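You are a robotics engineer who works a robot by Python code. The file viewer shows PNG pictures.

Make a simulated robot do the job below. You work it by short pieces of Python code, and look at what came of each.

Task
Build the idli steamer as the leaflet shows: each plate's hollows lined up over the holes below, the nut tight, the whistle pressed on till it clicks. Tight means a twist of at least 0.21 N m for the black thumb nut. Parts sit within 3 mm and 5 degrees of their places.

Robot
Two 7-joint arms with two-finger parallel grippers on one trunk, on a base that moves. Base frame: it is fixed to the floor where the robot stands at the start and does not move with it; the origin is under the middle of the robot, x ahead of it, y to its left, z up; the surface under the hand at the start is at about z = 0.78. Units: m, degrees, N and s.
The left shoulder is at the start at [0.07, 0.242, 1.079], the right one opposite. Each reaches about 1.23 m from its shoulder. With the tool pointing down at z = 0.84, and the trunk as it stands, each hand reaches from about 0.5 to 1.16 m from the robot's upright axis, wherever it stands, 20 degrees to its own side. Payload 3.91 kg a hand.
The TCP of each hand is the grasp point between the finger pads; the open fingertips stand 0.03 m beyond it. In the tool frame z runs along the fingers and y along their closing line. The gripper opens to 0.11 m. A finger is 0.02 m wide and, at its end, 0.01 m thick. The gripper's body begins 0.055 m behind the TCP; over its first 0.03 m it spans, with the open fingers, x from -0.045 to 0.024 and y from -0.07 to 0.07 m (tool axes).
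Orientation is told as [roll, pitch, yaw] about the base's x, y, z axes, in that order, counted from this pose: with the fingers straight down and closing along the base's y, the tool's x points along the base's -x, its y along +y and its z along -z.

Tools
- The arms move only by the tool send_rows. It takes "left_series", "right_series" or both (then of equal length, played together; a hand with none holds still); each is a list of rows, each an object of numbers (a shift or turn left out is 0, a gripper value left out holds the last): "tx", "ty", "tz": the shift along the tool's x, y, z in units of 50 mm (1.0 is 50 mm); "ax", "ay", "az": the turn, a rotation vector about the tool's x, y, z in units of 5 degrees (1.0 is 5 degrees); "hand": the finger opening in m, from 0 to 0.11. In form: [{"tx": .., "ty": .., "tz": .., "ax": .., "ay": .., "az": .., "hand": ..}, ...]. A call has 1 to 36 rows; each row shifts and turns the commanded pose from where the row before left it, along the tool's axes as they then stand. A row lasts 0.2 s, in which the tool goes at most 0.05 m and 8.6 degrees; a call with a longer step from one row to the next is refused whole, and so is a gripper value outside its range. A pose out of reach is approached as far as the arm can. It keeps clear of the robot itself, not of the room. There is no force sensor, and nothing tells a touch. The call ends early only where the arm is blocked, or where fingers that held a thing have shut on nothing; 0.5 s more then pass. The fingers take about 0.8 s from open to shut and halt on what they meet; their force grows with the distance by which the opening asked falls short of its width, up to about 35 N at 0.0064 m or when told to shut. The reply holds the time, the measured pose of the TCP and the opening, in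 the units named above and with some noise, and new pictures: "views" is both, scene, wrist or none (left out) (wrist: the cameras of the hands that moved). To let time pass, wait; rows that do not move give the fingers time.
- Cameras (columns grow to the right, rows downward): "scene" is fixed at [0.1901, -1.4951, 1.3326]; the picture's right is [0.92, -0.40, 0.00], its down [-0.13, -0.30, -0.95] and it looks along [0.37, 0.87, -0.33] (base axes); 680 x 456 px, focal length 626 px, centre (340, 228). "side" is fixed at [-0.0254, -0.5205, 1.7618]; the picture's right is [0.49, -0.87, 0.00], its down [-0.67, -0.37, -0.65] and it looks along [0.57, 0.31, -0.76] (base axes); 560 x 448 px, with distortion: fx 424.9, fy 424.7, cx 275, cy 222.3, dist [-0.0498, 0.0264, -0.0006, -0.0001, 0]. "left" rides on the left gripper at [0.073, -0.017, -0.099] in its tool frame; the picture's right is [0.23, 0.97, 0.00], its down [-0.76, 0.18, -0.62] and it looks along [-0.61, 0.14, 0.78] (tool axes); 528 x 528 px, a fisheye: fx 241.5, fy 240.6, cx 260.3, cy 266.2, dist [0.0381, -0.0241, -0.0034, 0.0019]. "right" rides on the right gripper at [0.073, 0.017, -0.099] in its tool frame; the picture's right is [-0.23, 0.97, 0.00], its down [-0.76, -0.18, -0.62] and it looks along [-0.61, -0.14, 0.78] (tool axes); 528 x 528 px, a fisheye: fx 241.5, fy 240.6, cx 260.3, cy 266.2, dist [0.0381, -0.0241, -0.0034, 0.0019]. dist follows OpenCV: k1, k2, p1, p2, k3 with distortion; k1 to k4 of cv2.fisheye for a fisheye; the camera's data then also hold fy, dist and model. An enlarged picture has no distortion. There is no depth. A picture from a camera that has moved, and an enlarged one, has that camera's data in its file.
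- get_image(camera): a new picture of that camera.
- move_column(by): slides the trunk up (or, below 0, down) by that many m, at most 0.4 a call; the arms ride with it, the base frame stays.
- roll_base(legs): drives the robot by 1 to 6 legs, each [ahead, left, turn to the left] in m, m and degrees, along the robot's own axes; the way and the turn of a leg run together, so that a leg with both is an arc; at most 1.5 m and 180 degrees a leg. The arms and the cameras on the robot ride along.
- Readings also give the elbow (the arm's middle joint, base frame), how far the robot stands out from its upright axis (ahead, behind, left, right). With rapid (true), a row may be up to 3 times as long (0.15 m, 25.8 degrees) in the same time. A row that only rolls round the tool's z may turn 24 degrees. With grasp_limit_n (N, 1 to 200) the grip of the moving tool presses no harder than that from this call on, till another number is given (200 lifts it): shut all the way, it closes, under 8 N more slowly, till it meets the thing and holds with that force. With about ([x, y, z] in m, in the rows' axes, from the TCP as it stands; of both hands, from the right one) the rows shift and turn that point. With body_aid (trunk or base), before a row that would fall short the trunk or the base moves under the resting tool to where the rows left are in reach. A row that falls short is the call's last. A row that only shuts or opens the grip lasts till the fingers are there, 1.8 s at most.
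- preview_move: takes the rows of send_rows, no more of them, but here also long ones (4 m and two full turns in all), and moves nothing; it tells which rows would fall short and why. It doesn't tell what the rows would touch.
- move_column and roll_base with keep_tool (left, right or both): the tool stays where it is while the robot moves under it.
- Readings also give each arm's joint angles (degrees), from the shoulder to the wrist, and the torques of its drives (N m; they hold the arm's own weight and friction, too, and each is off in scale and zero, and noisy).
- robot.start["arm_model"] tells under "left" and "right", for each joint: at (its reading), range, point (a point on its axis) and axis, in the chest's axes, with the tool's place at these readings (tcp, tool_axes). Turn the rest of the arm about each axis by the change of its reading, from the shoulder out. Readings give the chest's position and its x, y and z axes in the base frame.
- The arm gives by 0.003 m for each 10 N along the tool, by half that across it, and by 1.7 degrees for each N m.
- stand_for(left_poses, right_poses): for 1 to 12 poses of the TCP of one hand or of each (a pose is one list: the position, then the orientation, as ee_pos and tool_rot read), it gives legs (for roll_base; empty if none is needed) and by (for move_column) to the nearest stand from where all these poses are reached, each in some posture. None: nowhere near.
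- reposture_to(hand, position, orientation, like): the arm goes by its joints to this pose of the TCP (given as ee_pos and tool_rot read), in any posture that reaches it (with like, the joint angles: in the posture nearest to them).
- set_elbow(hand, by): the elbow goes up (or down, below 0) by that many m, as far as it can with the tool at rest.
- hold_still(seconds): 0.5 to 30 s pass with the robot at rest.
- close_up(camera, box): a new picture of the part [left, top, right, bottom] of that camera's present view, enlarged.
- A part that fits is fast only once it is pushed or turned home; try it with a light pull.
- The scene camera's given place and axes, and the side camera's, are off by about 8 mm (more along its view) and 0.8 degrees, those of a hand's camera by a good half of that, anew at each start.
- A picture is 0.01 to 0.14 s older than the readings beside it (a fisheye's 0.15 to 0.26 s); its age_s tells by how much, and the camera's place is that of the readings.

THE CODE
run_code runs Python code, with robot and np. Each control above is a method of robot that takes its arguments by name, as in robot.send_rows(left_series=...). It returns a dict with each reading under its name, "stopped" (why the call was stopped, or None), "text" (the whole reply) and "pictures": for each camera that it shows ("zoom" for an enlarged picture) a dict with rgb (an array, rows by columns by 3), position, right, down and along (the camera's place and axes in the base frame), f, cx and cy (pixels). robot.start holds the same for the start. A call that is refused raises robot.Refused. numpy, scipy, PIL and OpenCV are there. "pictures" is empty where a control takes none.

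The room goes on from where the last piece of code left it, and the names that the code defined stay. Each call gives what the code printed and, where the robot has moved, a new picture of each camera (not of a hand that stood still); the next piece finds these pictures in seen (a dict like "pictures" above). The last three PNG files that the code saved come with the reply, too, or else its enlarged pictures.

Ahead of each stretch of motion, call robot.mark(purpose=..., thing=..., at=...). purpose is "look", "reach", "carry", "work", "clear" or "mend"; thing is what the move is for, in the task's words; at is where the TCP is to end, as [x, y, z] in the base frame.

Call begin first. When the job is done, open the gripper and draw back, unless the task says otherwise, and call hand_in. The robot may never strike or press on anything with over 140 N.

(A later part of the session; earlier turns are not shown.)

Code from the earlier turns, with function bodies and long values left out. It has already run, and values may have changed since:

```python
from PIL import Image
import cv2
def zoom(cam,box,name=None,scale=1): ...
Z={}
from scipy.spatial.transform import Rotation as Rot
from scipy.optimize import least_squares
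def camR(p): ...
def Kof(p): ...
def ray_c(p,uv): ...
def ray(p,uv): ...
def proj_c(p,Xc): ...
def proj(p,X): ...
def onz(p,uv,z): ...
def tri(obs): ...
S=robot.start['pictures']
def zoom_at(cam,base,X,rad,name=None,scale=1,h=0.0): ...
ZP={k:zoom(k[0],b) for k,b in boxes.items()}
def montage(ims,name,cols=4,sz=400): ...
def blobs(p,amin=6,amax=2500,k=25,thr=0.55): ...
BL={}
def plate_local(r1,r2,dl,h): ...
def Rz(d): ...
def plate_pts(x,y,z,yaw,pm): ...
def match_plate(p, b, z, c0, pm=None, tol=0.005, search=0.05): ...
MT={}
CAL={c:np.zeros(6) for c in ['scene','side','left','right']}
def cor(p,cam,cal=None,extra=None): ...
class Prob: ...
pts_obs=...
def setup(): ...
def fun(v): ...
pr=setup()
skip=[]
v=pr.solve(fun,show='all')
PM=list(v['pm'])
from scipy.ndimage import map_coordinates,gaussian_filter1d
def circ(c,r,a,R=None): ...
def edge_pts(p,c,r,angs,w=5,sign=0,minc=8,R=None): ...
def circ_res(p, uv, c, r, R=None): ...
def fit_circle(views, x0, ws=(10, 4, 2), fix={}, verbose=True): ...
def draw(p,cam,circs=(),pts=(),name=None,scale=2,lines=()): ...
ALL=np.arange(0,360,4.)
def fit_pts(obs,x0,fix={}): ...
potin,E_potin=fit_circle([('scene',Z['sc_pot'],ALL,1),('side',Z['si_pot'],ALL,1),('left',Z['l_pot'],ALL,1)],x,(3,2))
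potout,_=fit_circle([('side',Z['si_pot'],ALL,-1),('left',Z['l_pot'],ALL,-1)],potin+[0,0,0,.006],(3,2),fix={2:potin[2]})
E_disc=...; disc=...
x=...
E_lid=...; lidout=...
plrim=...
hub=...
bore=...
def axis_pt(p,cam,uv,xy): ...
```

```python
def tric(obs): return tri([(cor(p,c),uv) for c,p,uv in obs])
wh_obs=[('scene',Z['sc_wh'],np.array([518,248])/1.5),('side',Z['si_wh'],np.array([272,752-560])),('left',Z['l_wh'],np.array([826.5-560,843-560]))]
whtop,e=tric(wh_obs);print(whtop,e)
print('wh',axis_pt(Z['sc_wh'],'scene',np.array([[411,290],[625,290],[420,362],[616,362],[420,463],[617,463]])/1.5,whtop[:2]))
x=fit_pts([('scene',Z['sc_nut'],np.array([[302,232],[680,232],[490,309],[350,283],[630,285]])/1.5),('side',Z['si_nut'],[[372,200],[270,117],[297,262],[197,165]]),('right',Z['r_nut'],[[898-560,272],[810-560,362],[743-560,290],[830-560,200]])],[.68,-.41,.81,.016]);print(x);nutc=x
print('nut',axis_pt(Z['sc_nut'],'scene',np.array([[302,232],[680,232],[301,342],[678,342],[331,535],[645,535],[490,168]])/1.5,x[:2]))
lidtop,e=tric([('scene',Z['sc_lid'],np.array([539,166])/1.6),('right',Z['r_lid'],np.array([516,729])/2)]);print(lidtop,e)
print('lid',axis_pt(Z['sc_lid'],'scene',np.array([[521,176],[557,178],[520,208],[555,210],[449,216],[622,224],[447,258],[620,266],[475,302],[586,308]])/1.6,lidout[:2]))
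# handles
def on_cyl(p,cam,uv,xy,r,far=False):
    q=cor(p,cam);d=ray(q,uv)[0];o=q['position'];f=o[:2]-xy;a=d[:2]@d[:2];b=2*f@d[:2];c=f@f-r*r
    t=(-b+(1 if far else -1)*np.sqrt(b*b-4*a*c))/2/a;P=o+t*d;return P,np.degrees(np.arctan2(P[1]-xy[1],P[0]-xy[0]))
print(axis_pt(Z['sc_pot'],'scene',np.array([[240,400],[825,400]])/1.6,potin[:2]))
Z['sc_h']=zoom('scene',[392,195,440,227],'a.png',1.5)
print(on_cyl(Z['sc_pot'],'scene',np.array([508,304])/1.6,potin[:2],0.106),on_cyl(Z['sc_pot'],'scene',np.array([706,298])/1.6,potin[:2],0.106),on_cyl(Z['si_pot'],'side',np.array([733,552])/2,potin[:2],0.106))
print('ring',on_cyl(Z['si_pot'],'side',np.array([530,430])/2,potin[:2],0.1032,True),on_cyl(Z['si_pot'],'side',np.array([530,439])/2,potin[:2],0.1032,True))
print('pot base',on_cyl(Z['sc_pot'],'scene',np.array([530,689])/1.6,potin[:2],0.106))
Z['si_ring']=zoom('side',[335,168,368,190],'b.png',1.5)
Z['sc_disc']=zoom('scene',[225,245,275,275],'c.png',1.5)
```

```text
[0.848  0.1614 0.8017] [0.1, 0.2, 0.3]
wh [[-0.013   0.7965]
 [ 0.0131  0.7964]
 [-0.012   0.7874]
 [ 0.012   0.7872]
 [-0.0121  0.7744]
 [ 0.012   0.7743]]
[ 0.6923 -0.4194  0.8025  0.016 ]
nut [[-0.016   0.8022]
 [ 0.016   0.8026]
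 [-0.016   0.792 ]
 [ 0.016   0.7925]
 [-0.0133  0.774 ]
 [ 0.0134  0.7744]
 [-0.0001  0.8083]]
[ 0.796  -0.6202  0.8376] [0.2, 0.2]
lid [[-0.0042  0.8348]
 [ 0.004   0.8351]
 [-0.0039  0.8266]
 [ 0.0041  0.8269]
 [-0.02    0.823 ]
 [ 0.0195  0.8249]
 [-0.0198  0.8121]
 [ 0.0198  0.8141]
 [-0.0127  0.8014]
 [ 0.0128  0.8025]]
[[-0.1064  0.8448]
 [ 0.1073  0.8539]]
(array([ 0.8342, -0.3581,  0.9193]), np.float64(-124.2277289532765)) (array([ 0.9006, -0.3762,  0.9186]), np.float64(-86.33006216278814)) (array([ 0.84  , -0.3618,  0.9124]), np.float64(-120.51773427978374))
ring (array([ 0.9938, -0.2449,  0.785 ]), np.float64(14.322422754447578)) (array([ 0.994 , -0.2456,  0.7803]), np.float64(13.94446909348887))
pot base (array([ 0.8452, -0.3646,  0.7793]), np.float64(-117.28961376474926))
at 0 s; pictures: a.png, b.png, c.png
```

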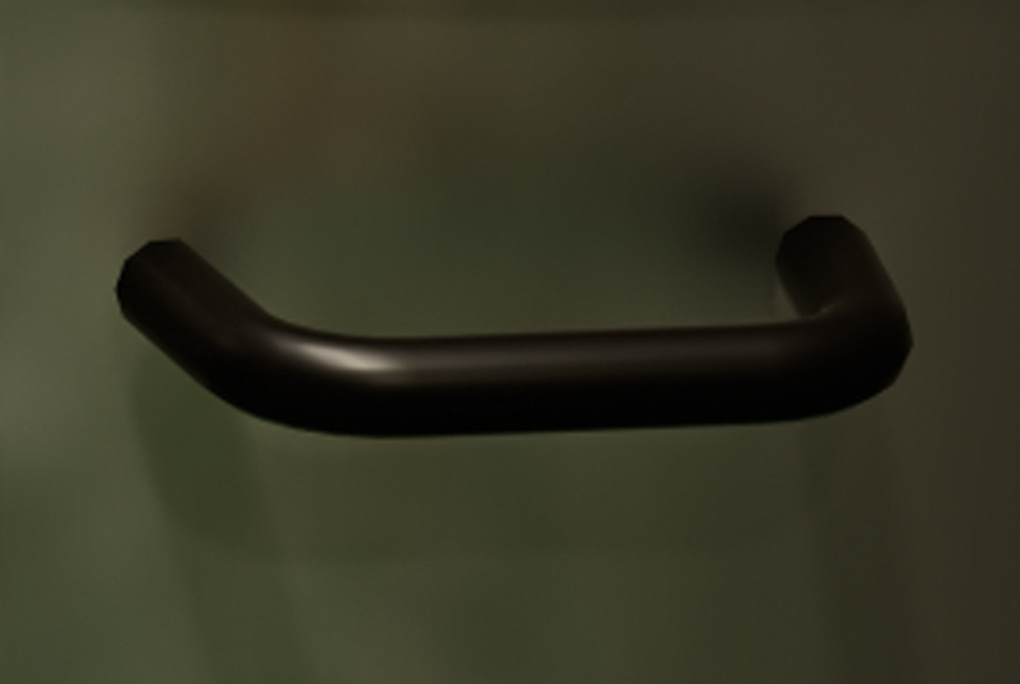

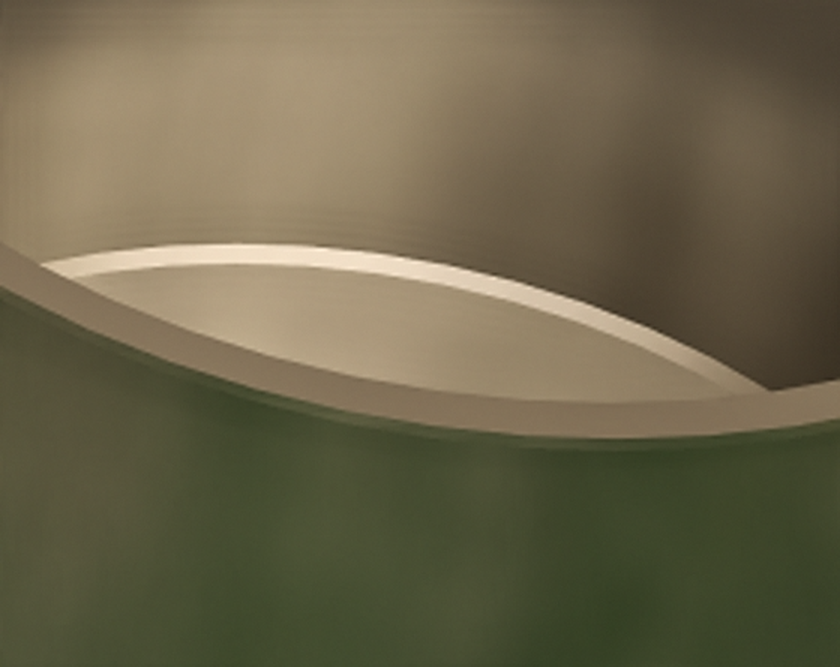

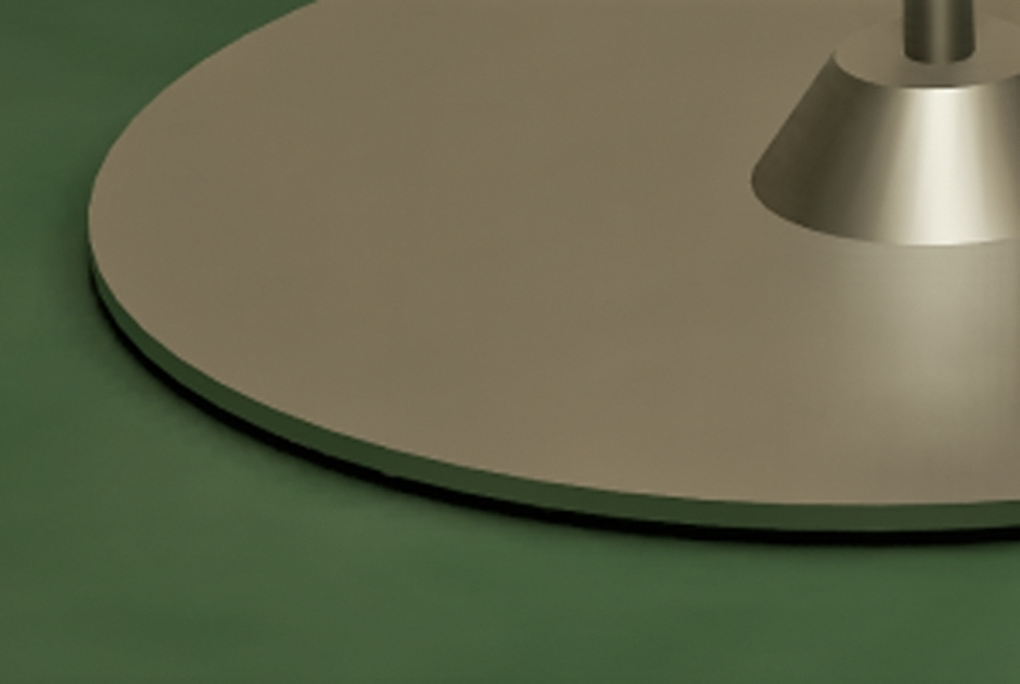

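```python
Z['sc_gr']=zoom('scene',[275,10,385,160],'a.png',2)
Z['si_gr']=zoom('side',[375,130,465,230],'b.png',2)
Z['si_gl']=zoom('side',[135,25,215,125],'c.png',2)
```

```text
at 0 s; pictures: a.png, b.png, c.png
```

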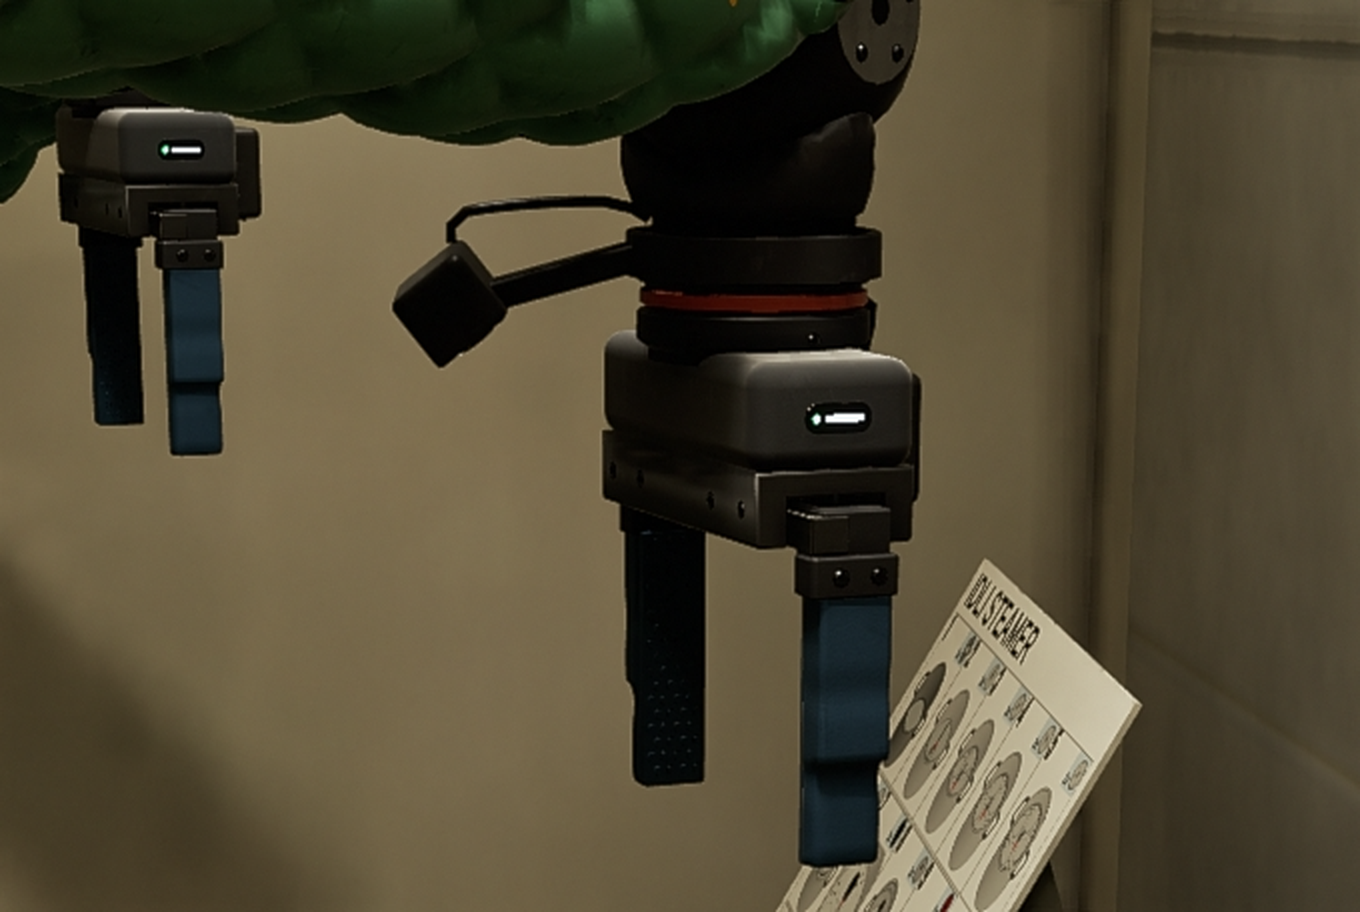

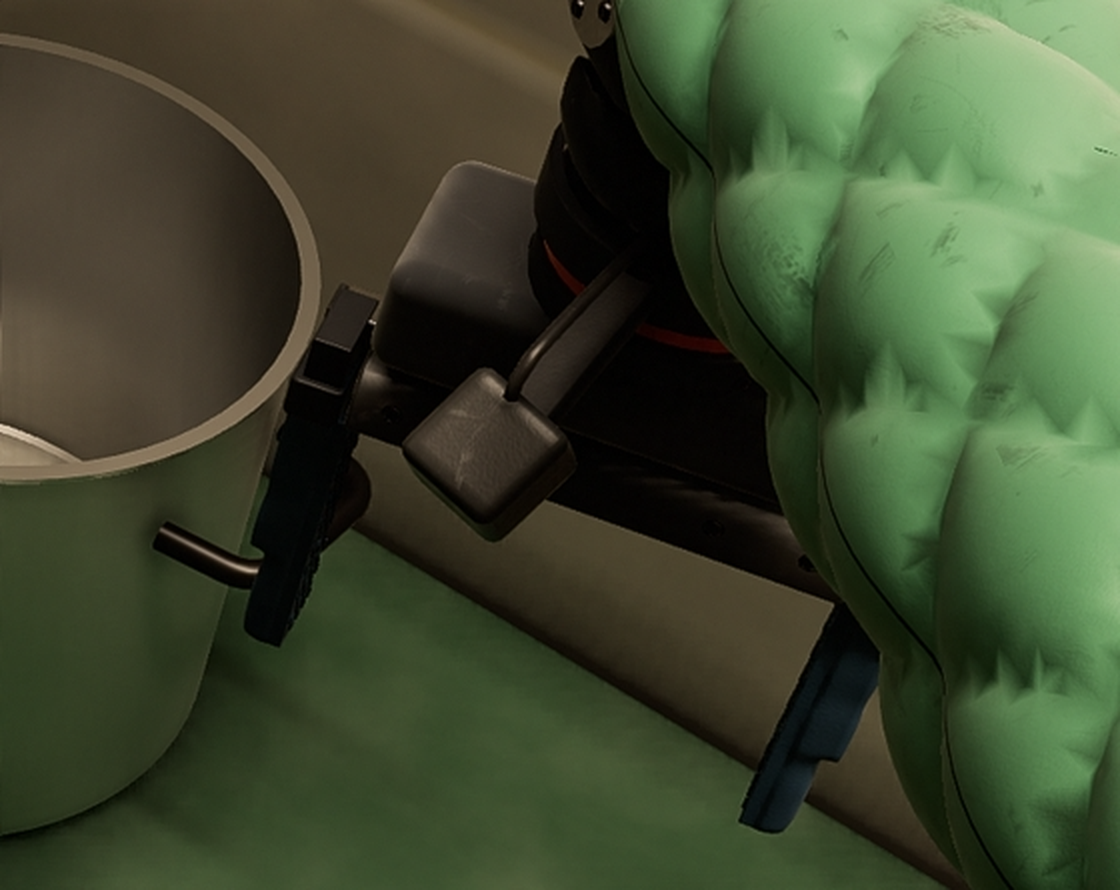

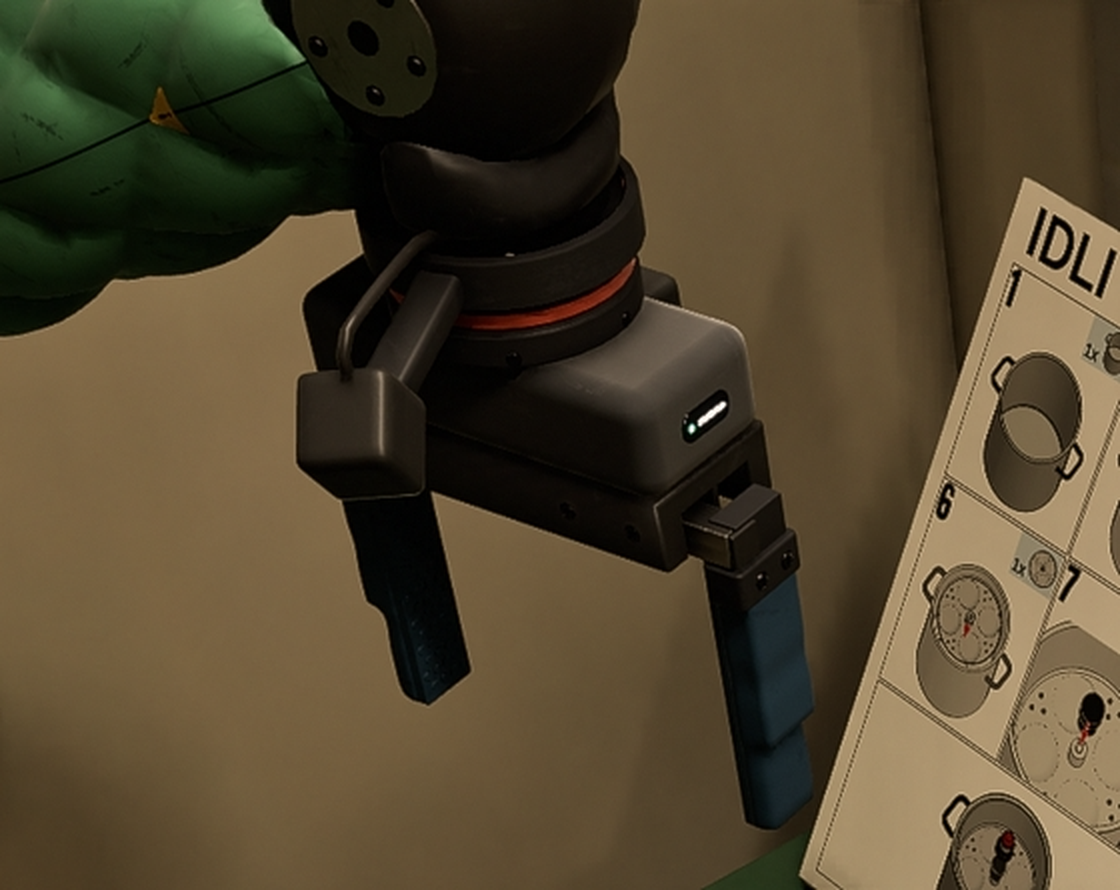

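```python
R0=np.diag([-1.,1,-1])
def toolR(rpy): return Rot.from_euler('xyz',rpy,degrees=True).as_matrix()@R0
def rpyof(R): return Rot.from_matrix(R@R0.T).as_euler('xyz',degrees=True)
def pose(r,h): return np.array(r[h+'_ee_pos'],float),toolR(r[h+'_tool_rot'])
def on_tool_plane(p,cam,uv,T,ax,val):
    q=cor(p,cam);d=ray(q,uv)@T[1];o=(q['position']-T[0])@T[1];return o+d*((val-o[ax])/d[:,ax])[:,None]
Tr=pose(robot.start,'right');Tl=pose(robot.start,'left')
print('cam',on_tool_plane(Z['sc_gr'],'scene',np.array([[392,305],[440,367],[507,310],[455,240],[628,275]])/2,Tr,1,0.02))
print('near finger',on_tool_plane(Z['sc_gr'],'scene',np.array([[812,866],[876,862],[818,598],[892,596]])/2,Tr,1,-0.065))
print('far finger',on_tool_plane(Z['sc_gr'],'scene',np.array([[643,785],[704,781]])/2,Tr,1,0.055))
print('body',on_tool_plane(Z['sc_gr'],'scene',np.array([[757,547],[911,540],[757,472],[913,466],[750,358],[910,358]])/2,Tr,1,-0.055))
print('ring',on_tool_plane(Z['sc_gr'],'scene',np.array([[628,250],[881,255],[640,297],[866,299]])/2,Tr,1,0))
print('left bump',on_tool_plane(Z['sc_gr'],'scene',np.array([[260,130],[260,216]])/2,Tl,1,-0.02))
print('left fing',on_tool_plane(Z['sc_gr'],'scene',np.array([[176,455],[222,454]])/2,Tl,1,-0.065),on_tool_plane(Z['sc_gr'],'scene',np.array([[99,425],[143,423]])/2,Tl,1,0.055))
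r=robot.get_image(camera='right');print(r['text']);print(r.keys())
for i in range(5):
    r=robot.get_image(camera='right');print(r['pictures']['right']['position'],r['pictures']['right']['along'],r.get('right_ee_pos'))
print(tric([('scene',Z['sc_gr'],np.array([643,785])/2),('side',Z['si_gr'],np.array([280,646])/2)]),Tr[0]+Tr[1]@[0.01,0.055,0.03])
print(tric([('scene',Z['sc_gr'],np.array([99,425])/2),('side',Z['si_gl'],np.array([429,704])/2)]),Tl[0]+Tl[1]@[0.01,0.055,0.03])
print(tric([('scene',Z['sc_gr'],np.array([143,423])/2),('side',Z['si_gl'],np.array([470,672])/2)]),Tl[0]+Tl[1]@[-0.01,0.055,0.03])
```

```text
cam [[ 0.0935  0.02   -0.1103]
 [ 0.0802  0.02   -0.0936]
 [ 0.0606  0.02   -0.1081]
 [ 0.0752  0.02   -0.1268]
 [ 0.025   0.02   -0.1166]]
near finger [[ 0.006  -0.065   0.0331]
 [-0.0132 -0.065   0.0336]
 [ 0.0053 -0.065  -0.0391]
 [-0.0165 -0.065  -0.0385]]
far finger [[ 0.0066  0.055   0.0334]
 [-0.0132  0.055   0.0337]]
body [[ 0.0187 -0.055  -0.0519]
 [-0.0267 -0.055  -0.0515]
 [ 0.0188 -0.055  -0.0714]
 [-0.0268 -0.055  -0.0711]
 [ 0.0211 -0.055  -0.1007]
 [-0.0253 -0.055  -0.0993]]
ring [[ 0.033   0.     -0.1246]
 [-0.0426  0.     -0.1217]
 [ 0.0296 -0.     -0.1123]
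 [-0.0382  0.     -0.11  ]]
left bump [[-0.0496 -0.02   -0.0908]
 [-0.0484 -0.02   -0.057 ]]
left fing [[ 0.0036 -0.065   0.0327]
 [-0.0156 -0.065   0.0331]] [[ 0.0042  0.055   0.0331]
 [-0.0152  0.055   0.033 ]]
taken
dict_keys(['stopped', 'text', 'taken', 'pictures'])
[ 0.5648 -0.4721  1.2294] [ 0.6062 -0.1401 -0.7828] None
[ 0.5648 -0.4721  1.2294] [ 0.6062 -0.1401 -0.7828] None
[ 0.5648 -0.4721  1.2294] [ 0.6062 -0.1401 -0.7828] None
[ 0.5648 -0.4721  1.2294] [ 0.6062 -0.1401 -0.7828] None
[ 0.5648 -0.4721  1.2294] [ 0.6062 -0.1401 -0.7828] None
(array([ 0.6301, -0.4337,  1.0974]), [0.3, 0.3]) [ 0.6264 -0.4336  1.1006]
(array([0.6253, 0.176 , 1.1415]), [0.4, 0.4]) [0.6186 0.1738 1.1446]
(array([0.6445, 0.1764, 1.1412]), [0.1, 0.1]) [0.6386 0.1738 1.1446]
at 0 s; pictures: none, as the robot has not moved
```

```python
FT={};ims=[];keys=[]
for h,T in(('right',Tr),('left',Tl)):
    for cam in(h,'scene','side'):
        for sy in(1,-1):
            X=T[0]+T[1]@[0,sy*0.055,0.027]
            u=proj(cor(S[cam],cam),X)[0];w={'scene':20,'side':14}.get(cam,30)
            hh=w*S[cam]['rgb'].shape[0]/S[cam]['rgb'].shape[1]
            p=zoom(cam,[u[0]-w,u[1]-hh,u[0]+w,u[1]+hh]);FT[h,cam,sy]=p
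            q=dict(p);q['rgb']=(255*(p['rgb']/255.)**0.5).astype(np.uint8)
            im=draw(q,cam,pts=[T[0]+T[1]@[sx*0.01,sy*0.055,0.03] for sx in(1,-1)],scale=1)
            cv2.putText(im,str((h,cam,sy)),(5,20),0,0.6,(255,255,0),2)
            ims.append(im);print(h,cam,sy,im.shape,[proj(cor(p,cam),T[0]+T[1]@[sx*0.01,sy*0.055,0.03])[0].round(0) for sx in(1,-1)])
montage(ims[:6],'a.png',2,680);montage(ims[6:],'b.png',2,680)
```

```text
right right 1 (528, 528, 3) [array([238., 155.]), array([234., 373.])]
right right -1 (528, 528, 3) [array([239., 151.]), array([339., 347.])]
right scene 1 (456, 680, 3) [array([262., 274.]), array([425., 262.])]
right scene -1 (456, 680, 3) [array([261., 277.]), array([436., 262.])]
right side 1 (445, 560, 3) [array([259., 293.]), array([306., 202.])]
right side -1 (445, 560, 3) [array([268., 292.]), array([307., 194.])]
left left 1 (528, 528, 3) [array([297., 152.]), array([191., 348.])]
left left -1 (528, 528, 3) [array([298., 151.]), array([301., 375.])]
left scene 1 (456, 680, 3) [array([296., 256.]), array([415., 252.])]
left scene -1 (456, 680, 3) [array([283., 258.]), array([409., 253.])]
left side 1 (445, 560, 3) [array([256., 280.]), array([334., 218.])]
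left side -1 (445, 560, 3) [array([251., 280.]), array([326., 214.])]
at 0 s; pictures: none, as the robot has not moved
```

View /workdir/runs/start0/a.png

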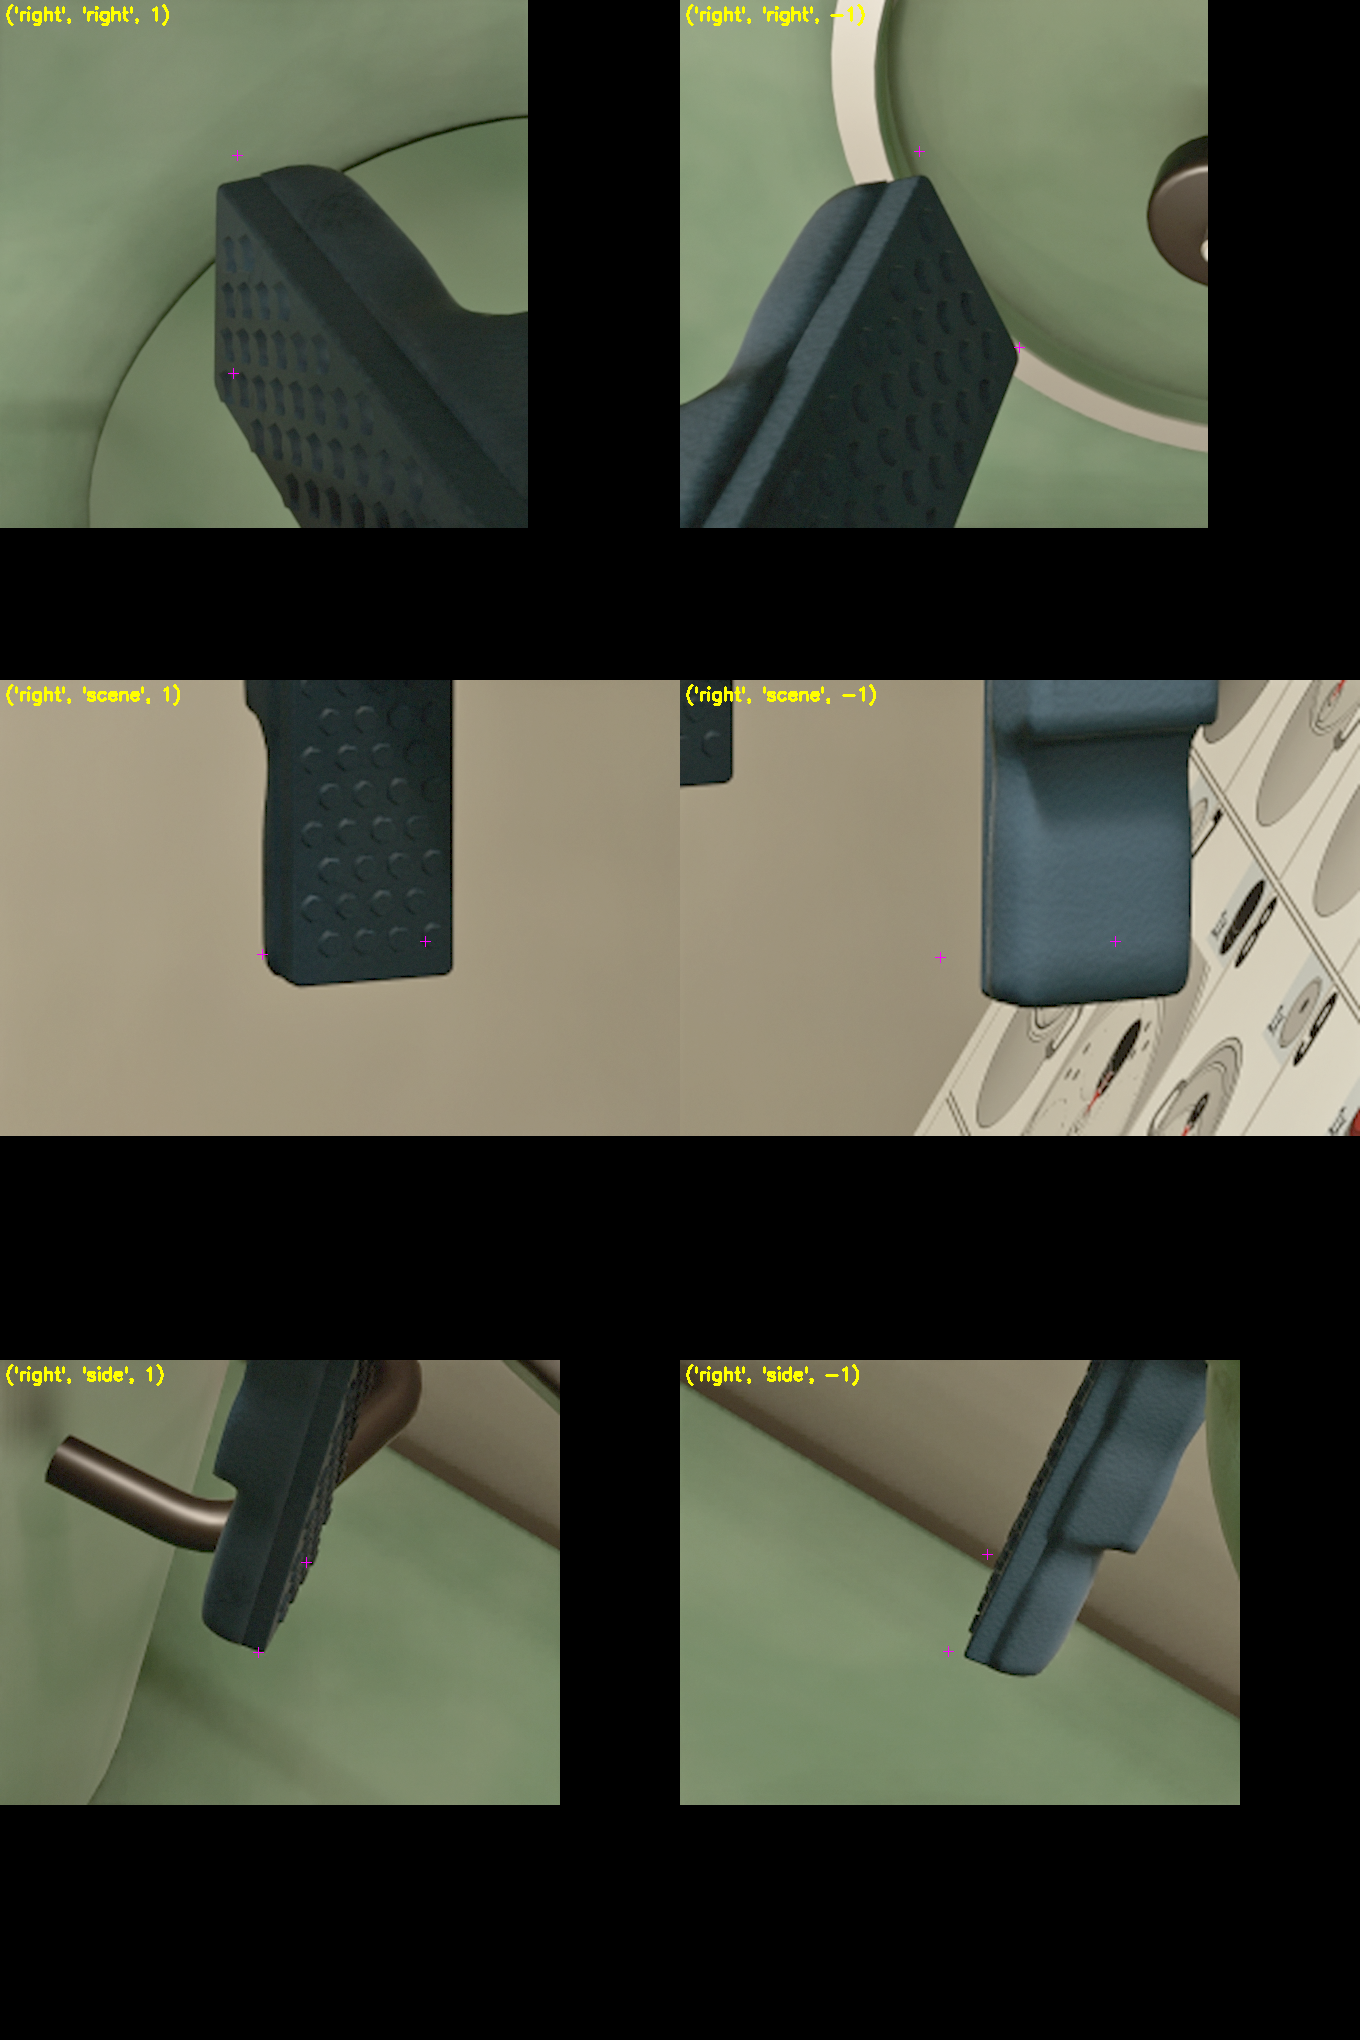

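View /workdir/runs/start0/b.png

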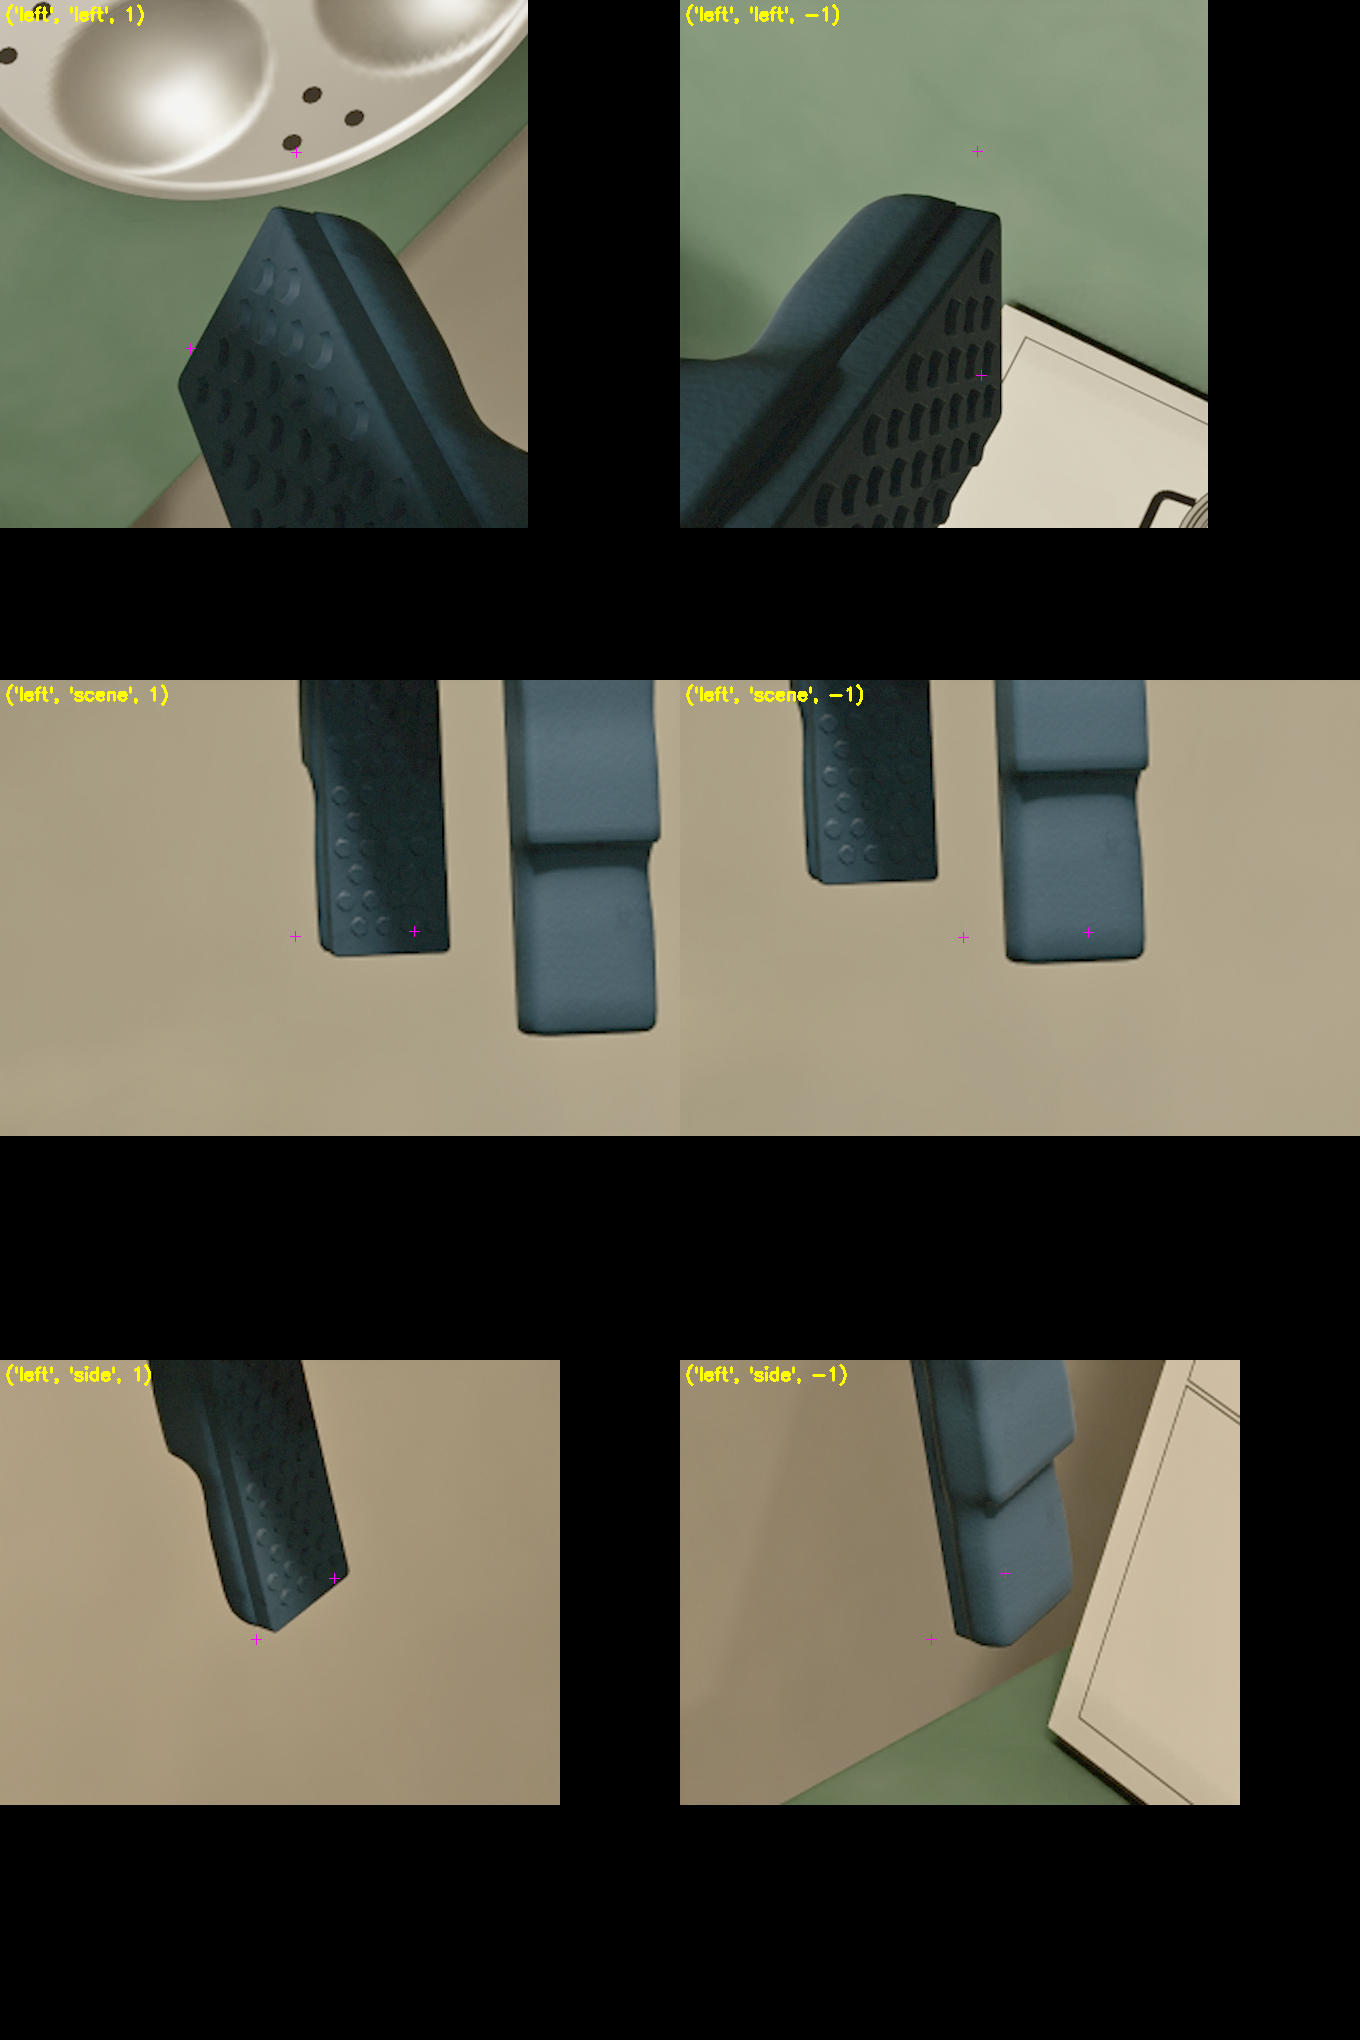

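```python
for h,T in(('right',Tr),('left',Tl)):
    print(T[1].T@camR(S[h]),T[1].T@(S[h]['position']-T[0]))
FO={('right','right',1):[(1,(217,183)),(-1,(215,389))],('right','right',-1):[(1,(245,172)),(-1,(339,356))],
('right','scene',1):[(1,(294,306)),(-1,(452,294))],('right','scene',-1):[(1,(302,316))],('right','side',1):[(1,(264,293))],('right','side',-1):[(1,(284,297))],
('left','left',1):[(1,(274,204)),(-1,(177,385))],('left','left',-1):[(1,(321,213)),(-1,(322,417))],
('left','scene',1):[(1,(333,276)),(-1,(450,272))],('left','scene',-1):[(1,(327,281))],('left','side',1):[(1,(275,273)),(-1,(350,214))],('left','side',-1):[(1,(276,274))]}
# general bundle: OBS entries are closures v->residual
OBS=[];BA=Prob()
for c in CAL:
    k=1 if c in('scene','side') else 0.55
    BA.add(c,CAL[c],np.array([.008,.008,.008,.005,.005,.015])*k,np.zeros(6))
BA.add('pm',PM);BA.add('z',v['z']);BA.add('fing',[0.01,0.001,0.03],[.0005,.001,.0004])
for n in 'ABCD': BA.add(n,v[n])
BA.add('rodtop',v['rodtop']);BA.add('pot',potin);BA.add('disc0',disc);BA.add('lid0',lidout);BA.add('wh0',whtop)
NS=np.array([.0007]*3+[.0003]*3)
def state(name): BA.add(name,np.zeros(6),NS);return name
def cam_v(v,cam,p,st): return cor(p,cam,v,v[st] if (st and cam in('left','right')) else None)
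def tool_v(v,T,p,st):
    e=v[st];Q=Rot.from_rotvec(e[:3]).as_matrix();return p['position']+e[3:]+Q@(T[0]-p['position']),Q@T[1]
st0={'left':state('sl0'),'right':state('sr0'),'scene':None,'side':None}
def obs_plate(cam,p,st,name,m,sig=0.3):
    idx=[i for i,_ in m];uv=np.array([u for _,u in m])
    OBS.append((f'plate{name}-{cam}-{st}',lambda v:(proj(cam_v(v,cam,p,st),plate_pts(v[name][0],v[name][1],v['z'][0],v[name][2],v['pm'])[idx])-uv)/sig))
def obs_pt(cam,p,st,name,uv,sig=1.):
    OBS.append((f'{name}-{cam}-{st}',lambda v:(proj(cam_v(v,cam,p,st),v[name][:3])-uv)/sig))
def obs_circ(cam,p,st,name,e,sig=0.5):
    e=e[::3];OBS.append((f'{name}-{cam}-{st}',lambda v:circ_res(cam_v(v,cam,p,st),e,v[name][:3],v[name][3])/sig))
def obs_fing(cam,p,h,T,ph,st,op,sx,sy,uv,sig=1.5):
    def f(v):
        t=tool_v(v,T,ph,st);g=v['fing']
        return (proj(cam_v(v,cam,p,st),t[0]+t[1]@[sx*g[0],sy*(op/2+g[1]),g[2]])-uv)/sig
    OBS.append((f'fing{h}{sx}{sy}-{cam}',f))
for k,(x,m) in MT.items(): obs_plate(k[0],ZP[k],st0[k[0]],k[1],m)
for c,p,uv in pts_obs['rodtop']: obs_pt(c,p,st0[c],'rodtop',uv)
for c,p,uv in wh_obs: obs_pt(c,p,st0[c],'wh0',uv,2.)
for n,E in(('pot',E_potin),('disc0',E_disc),('lid0',E_lid)):
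    for c,p,e in E: obs_circ(c,p,st0[c],n,e)
for (h,cam,sy),L in FO.items():
    for sx,uv in L: obs_fing(cam,FT[h,cam,sy],h,Tr if h=='right' else Tl,S[h],st0[h],0.11,sx,sy,np.array(uv)+.5)
def runBA(show='all',res=True):
    global PM,V
    V=BA.solve(lambda v:[f(v) for _,f in OBS],show=show)
    for c in CAL: CAL[c]=V[c].copy()
    PM=list(V['pm'])
    if res: print([(n,round(float(np.sqrt((f(V)**2).mean())),1)) for n,f in OBS if np.sqrt((f(V)**2).mean())>1.0])
runBA()
```

```text
[[-0.2261 -0.7625 -0.6062]
 [ 0.9741 -0.1764 -0.1415]
 [ 0.0009 -0.6225  0.7826]] [ 0.0716  0.0168 -0.0989]
[[ 0.2292 -0.7593 -0.609 ]
 [ 0.9734  0.1788  0.1434]
 [-0.     -0.6257  0.7801]] [ 0.0729 -0.0172 -0.0986]
scene [-0.0069  0.0037 -0.0048  0.005  -0.003   0.0277] +- [0.0001 0.0007 0.0003 0.001  0.0005 0.0011]
side [-0.0075  0.0001 -0.0068 -0.0035 -0.0008 -0.0049] +- [0.0003 0.0005 0.0006 0.0007 0.0005 0.0009]
left [ 0.0007 -0.001  -0.0011  0.0012 -0.0046 -0.005 ] +- [0.0008 0.0008 0.0007 0.0002 0.0003 0.0004]
right [-0.0017 -0.0029 -0.0032 -0.0028  0.0004 -0.0083] +- [0.0008 0.0008 0.0007 0.0001 0.0003 0.0004]
pm [0.0619 0.0759 6.9993 0.0148] +- [0.0001 0.0001 0.0106 0.    ]
z [0.7931] +- [0.0005]
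fing [0.0097 0.0008 0.03  ] +- [0.     0.0001 0.0004]
A [  0.4599  -0.6028 -10.4345] +- [0.0005 0.0004 0.0464]
B [  0.5226  -0.4154 -35.0285] +- [0.0004 0.0003 0.0444]
C [0.654  0.0998 9.5646] +- [0.0004 0.0003 0.0454]
D [ 0.7232  0.3274 40.1952] +- [0.0005 0.0005 0.0461]
rodtop [ 0.6033 -0.1563  0.9235] +- [0.0005 0.0005 0.0006]
pot [ 0.8877 -0.2694  0.9596  0.1027] +- [0.0004 0.0003 0.0005 0.0001]
disc0 [ 0.6034 -0.1564  0.7849  0.0969] +- [0.0004 0.0002 0.0005 0.0001]
lid0 [ 0.7919 -0.618   0.7908  0.1089] +- [0.0005 0.0004 0.0005 0.0001]
wh0 [0.8408 0.1603 0.807 ] +- [0.0006 0.0006 0.0007]
sl0 [-0.0003 -0.0003  0.0006  0.0005  0.     -0.0001] +- [0.0007 0.0007 0.0007 0.0004 0.0003 0.0002]
sr0 [-0.0002  0.0002  0.0006 -0.0005 -0.      0.0001] +- [0.0006 0.0007 0.0007 0.0004 0.0003 0.0002]
[('fingright-11-scene', 1.0)]
at 0 s; pictures: none, as the robot has not moved
```

```python
from scipy.spatial.transform import Slerp
def Ryaw(yaw,lean=0.):
    # lean>0: the wrist leans away from the hand camera's side
    return toolR([0,lean,yaw])
CMD={'right':(tool_v(V,Tr,S['right'],'sr0')[0],Ryaw(0)),'left':(tool_v(V,Tl,S['left'],'sl0')[0],Ryaw(0))}
OPEN={'right':0.11,'left':0.11}
def path(T0,wps,v=0.2,blend=0.06,w=35.,acc=0.5,rspan=None):
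    P=[np.array(T0[0],float)]+[np.array(x[0],float) for x in wps];Rs=[T0[1]]+[x[1] for x in wps]
    pts=[P[0]];us=[0.]
    def line(a,b,ua,ub):
        for t in np.linspace(0,1,40)[1:]: pts.append(a+(b-a)*t);us.append(ua+(ub-ua)*t)
    for i in range(1,len(P)):
        if i==len(P)-1: line(pts[-1],P[i],us[-1],i);break
        l0=np.linalg.norm(P[i]-P[i-1]);l1=np.linalg.norm(P[i+1]-P[i]);bl=wps[i-1][2] if len(wps[i-1])>2 else blend
        f0=min(bl/max(l0,1e-6),0.5 if i>1 else 0.9);f1=min(bl/max(l1,1e-6),0.5 if i<len(P)-2 else 0.9)
        a=P[i]+(P[i-1]-P[i])*f0;b=P[i]+(P[i+1]-P[i])*f1
        line(pts[-1],a,us[-1],i-f0)
        for t in np.linspace(0,1,40)[1:]:
            pts.append((1-t)**2*a+2*t*(1-t)*P[i]+t*t*b);us.append((1-t)**2*(i-f0)+2*t*(1-t)*i+t*t*(i+f1))
    pts=np.array(pts);us=np.clip(us,0,len(P)-1);sl=Slerp(np.arange(len(P)),Rot.from_matrix(Rs));rr=sl(us)
    da=np.degrees((rr[:-1].inv()*rr[1:]).magnitude());ds=np.maximum(np.linalg.norm(np.diff(pts,axis=0),axis=1),da/w*v)+1e-9
    s=np.r_[0,np.cumsum(ds)];L=s[-1]
    vp=min(v,np.sqrt(L*acc));ta=vp/acc;Tt=L/vp+ta;n=max(1,int(np.ceil(Tt/0.2)));t=np.linspace(0,Tt,n+1)[1:]
    ss=np.where(t<ta,.5*acc*t*t,np.where(t>Tt-ta,L-.5*acc*(Tt-t)**2,.5*vp*ta+vp*(t-ta)))
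    return [(np.array([np.interp(x,s,pts[:,k]) for k in range(3)]),sl(np.interp(x,s,us)).as_matrix()) for x in ss]
def to_rows(T0,poses,hand=None,h0=None):
    rows=[];p,R=T0
    for i,(q,Q) in enumerate(poses):
        d=R.T@(q-p)/0.05;a=np.degrees(Rot.from_matrix(R.T@Q).as_rotvec())/5
        row=dict(zip(['tx','ty','tz','ax','ay','az'],[float(x) for x in np.r_[d,a]]))
        if hand is not None and i>=(h0 or 0): row['hand']=float(hand)
        rows.append(row);p,R=q,Q
    return rows
LAST={};LOG=[]
def report(r,hs):
    LAST['r']=r
    for h in hs:
        p,R=pose(r,h);LOG.append((h,CMD[h],(p,R),r))
        print(h,'t',r['t'],'stop',r['stopped'],'pos',p,'rot',r[h+'_tool_rot'],'err mm',((p-CMD[h][0])*1e3).round(1),'deg',np.degrees(Rot.from_matrix(R@CMD[h][1].T).as_rotvec()).round(2),'open',r[h+'_opening'])
        print('   q',r[h+'_joint angles'],'tau',r[h+'_joint torques'],'elbow',r[h+'_elbow'])
def go(h,wps,hand=None,h0=None,pre=False,v=0.2,blend=0.06,w=35.,acc=0.5,**kw):
    poses=path(CMD[h],wps,v,blend,w,acc);rows=to_rows(CMD[h],poses,hand,h0)
    if pre:
        r=robot.preview_move(**{h+'_series':rows});print(len(rows),r['text']);return r
    assert len(rows)<=36,len(rows)
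    r=robot.send_rows(**{h+'_series':rows},**kw);CMD[h]=poses[-1]
    if hand is not None: OPEN[h]=hand
    report(r,[h])
    if r['stopped']: print(r['text']);raise RuntimeError('stopped')
    return r
def grip(h,o,**kw):
    r=robot.send_rows(**{h+'_series':[{'hand':float(o)}]},**kw);OPEN[h]=o;report(r,[h]);return r
def prev(h,poses):
    r=robot.preview_move(**{h+'_series':to_rows(CMD[h],[(np.array(p,float),R) for p,R in poses])});print(r['text'])
POT=V['pot'][:2].copy();ST=V['disc0'][:2].copy()
for zz in (0.790,0.7855):
    fit_circle([('side',Z['si_ring'],np.arange(-5,36,1.),-1 if zz>0.788 else 1)],[*POT,zz,0.1027],(8,4,2),fix={0:POT[0],1:POT[1]})
prev('right',[([*ST,1.0],Ryaw(0)),([*ST,.895],Ryaw(0)),([*ST,1.11],Ryaw(0)),([*POT,1.11],Ryaw(0)),([*POT,.9],Ryaw(0))])
for n,dy in(('C',20.6),('D',-10.2)):
  for y in(-30,0,-90):
    X=V[n][:2];print(n,y)
    prev('left',[([*X,.93],Ryaw(y-dy,20)),([*X,.826],Ryaw(y-dy,20)),([*X,1.05],Ryaw(y-dy,20)),([*POT,1.05],Ryaw(y,20)),([*POT,.853],Ryaw(y,20))])
print(Ryaw(0,20))
```

```text
[ 0.8877 -0.2694  0.7877  0.1041] [(41, 0.23)]
[ 0.8877 -0.2694  0.7852  0.1025] [(41, 0.17)]
every row is in reach
C -30
every row is in reach
C 0
every row is in reach
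C -90
left hand would fall short: row 1, 2, 3, 4, 5 (row 1: joint 7 at its end (1 is at the shoulder); short by 0.086 m and 39.0 degrees; another posture of the arm reaches the last pose; with body_aid the robot looks for a place from which the rows are in reach)
D -30
every row is in reach
D 0
every row is in reach
D -90
left hand would fall short: row 1, 2, 3, 4, 5 (row 1: joint 6, 7 at its end (1 is at the shoulder); short by 0.107 m and 27.0 degrees; another posture of the arm reaches the last pose; with body_aid the robot looks for a place from which the rows are in reach)
[[-0.9397  0.     -0.342 ]
 [ 0.      1.      0.    ]
 [ 0.342   0.     -0.9397]]
at 0 s; pictures: scene, side
```

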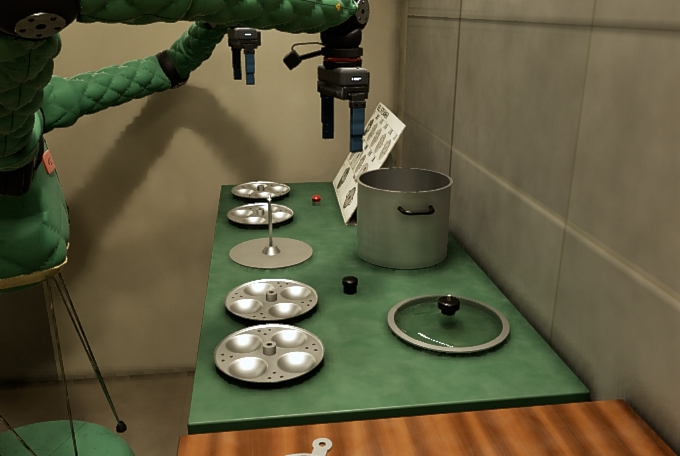

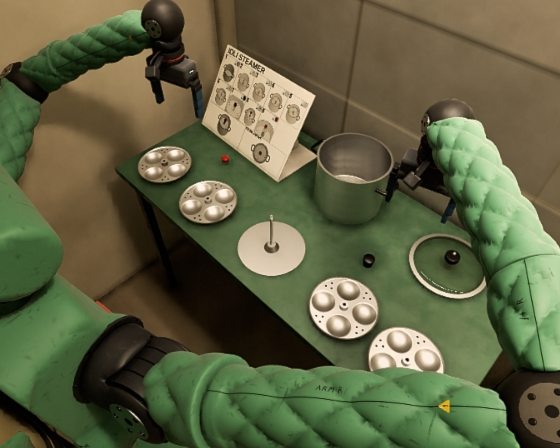

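```python
tgt=[*ST,0.897]
robot.mark(purpose="reach",thing="idli stand",at=[float(x) for x in tgt])
r=go('right',[([*ST,1.04],Ryaw(0),0.09),(tgt,Ryaw(0))],hand=0.04)
print(r['text'])
```

```text
right t 4.0 stop None pos [ 0.6041 -0.1538  0.8997] rot [0.1, 0.1, 0.0] err mm [0.7 2.6 2.7] deg [ 0.1  0.1 -0. ] open 0.0395
   q [-51.4, 140.8, 46.7, 127.1, 105.3, -60.5, 72.5] tau [37.0, 7.52, 13.9, -2.85, -0.3, -0.08, -0.02] elbow [0.4246, -0.5665, 1.3292]
t: 4.0
left_ee_pos: [0.631, 0.1204, 1.175]
left_tool_rot: [0.1, 0.1, 0.1]
left_opening: 0.1099
left_joint angles: [96.8, 38.6, -63.7, 113.5, -72.0, 115.3, -99.8]
left_joint torques: [27.63, -9.08, 18.78, -2.52, 0.36, 0.4, 0.38]
left_elbow: [0.5058, 0.553, 1.1497]
right_ee_pos: [0.6041, -0.1538, 0.8997]
right_tool_rot: [0.1, 0.1, 0.0]
right_opening: 0.0395
right_joint angles: [-51.4, 140.8, 46.7, 127.1, 105.3, -60.5, 72.5]
right_joint torques: [37.0, 7.52, 13.9, -2.85, -0.3, -0.08, -0.02]
right_elbow: [0.4246, -0.5665, 1.3292]
right joints allow a turn about the tool's z of: [100.0, -240.0]
trunk travel left (down, up): [-0.524, 0.416]
robot x, y, heading: [-0.0042, -0.0038, 0.0]
stands out: [0.683, 0.27, 0.646, 0.66]
chest position: [0.0097, 0.0002, 1.0782]
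chest axes: [[1.0, 0.0, -0.0092], [0.0, 1.0, 0.0001], [0.0092, -0.0001, 1.0]]
at 4 s; pictures: scene, right, side
```

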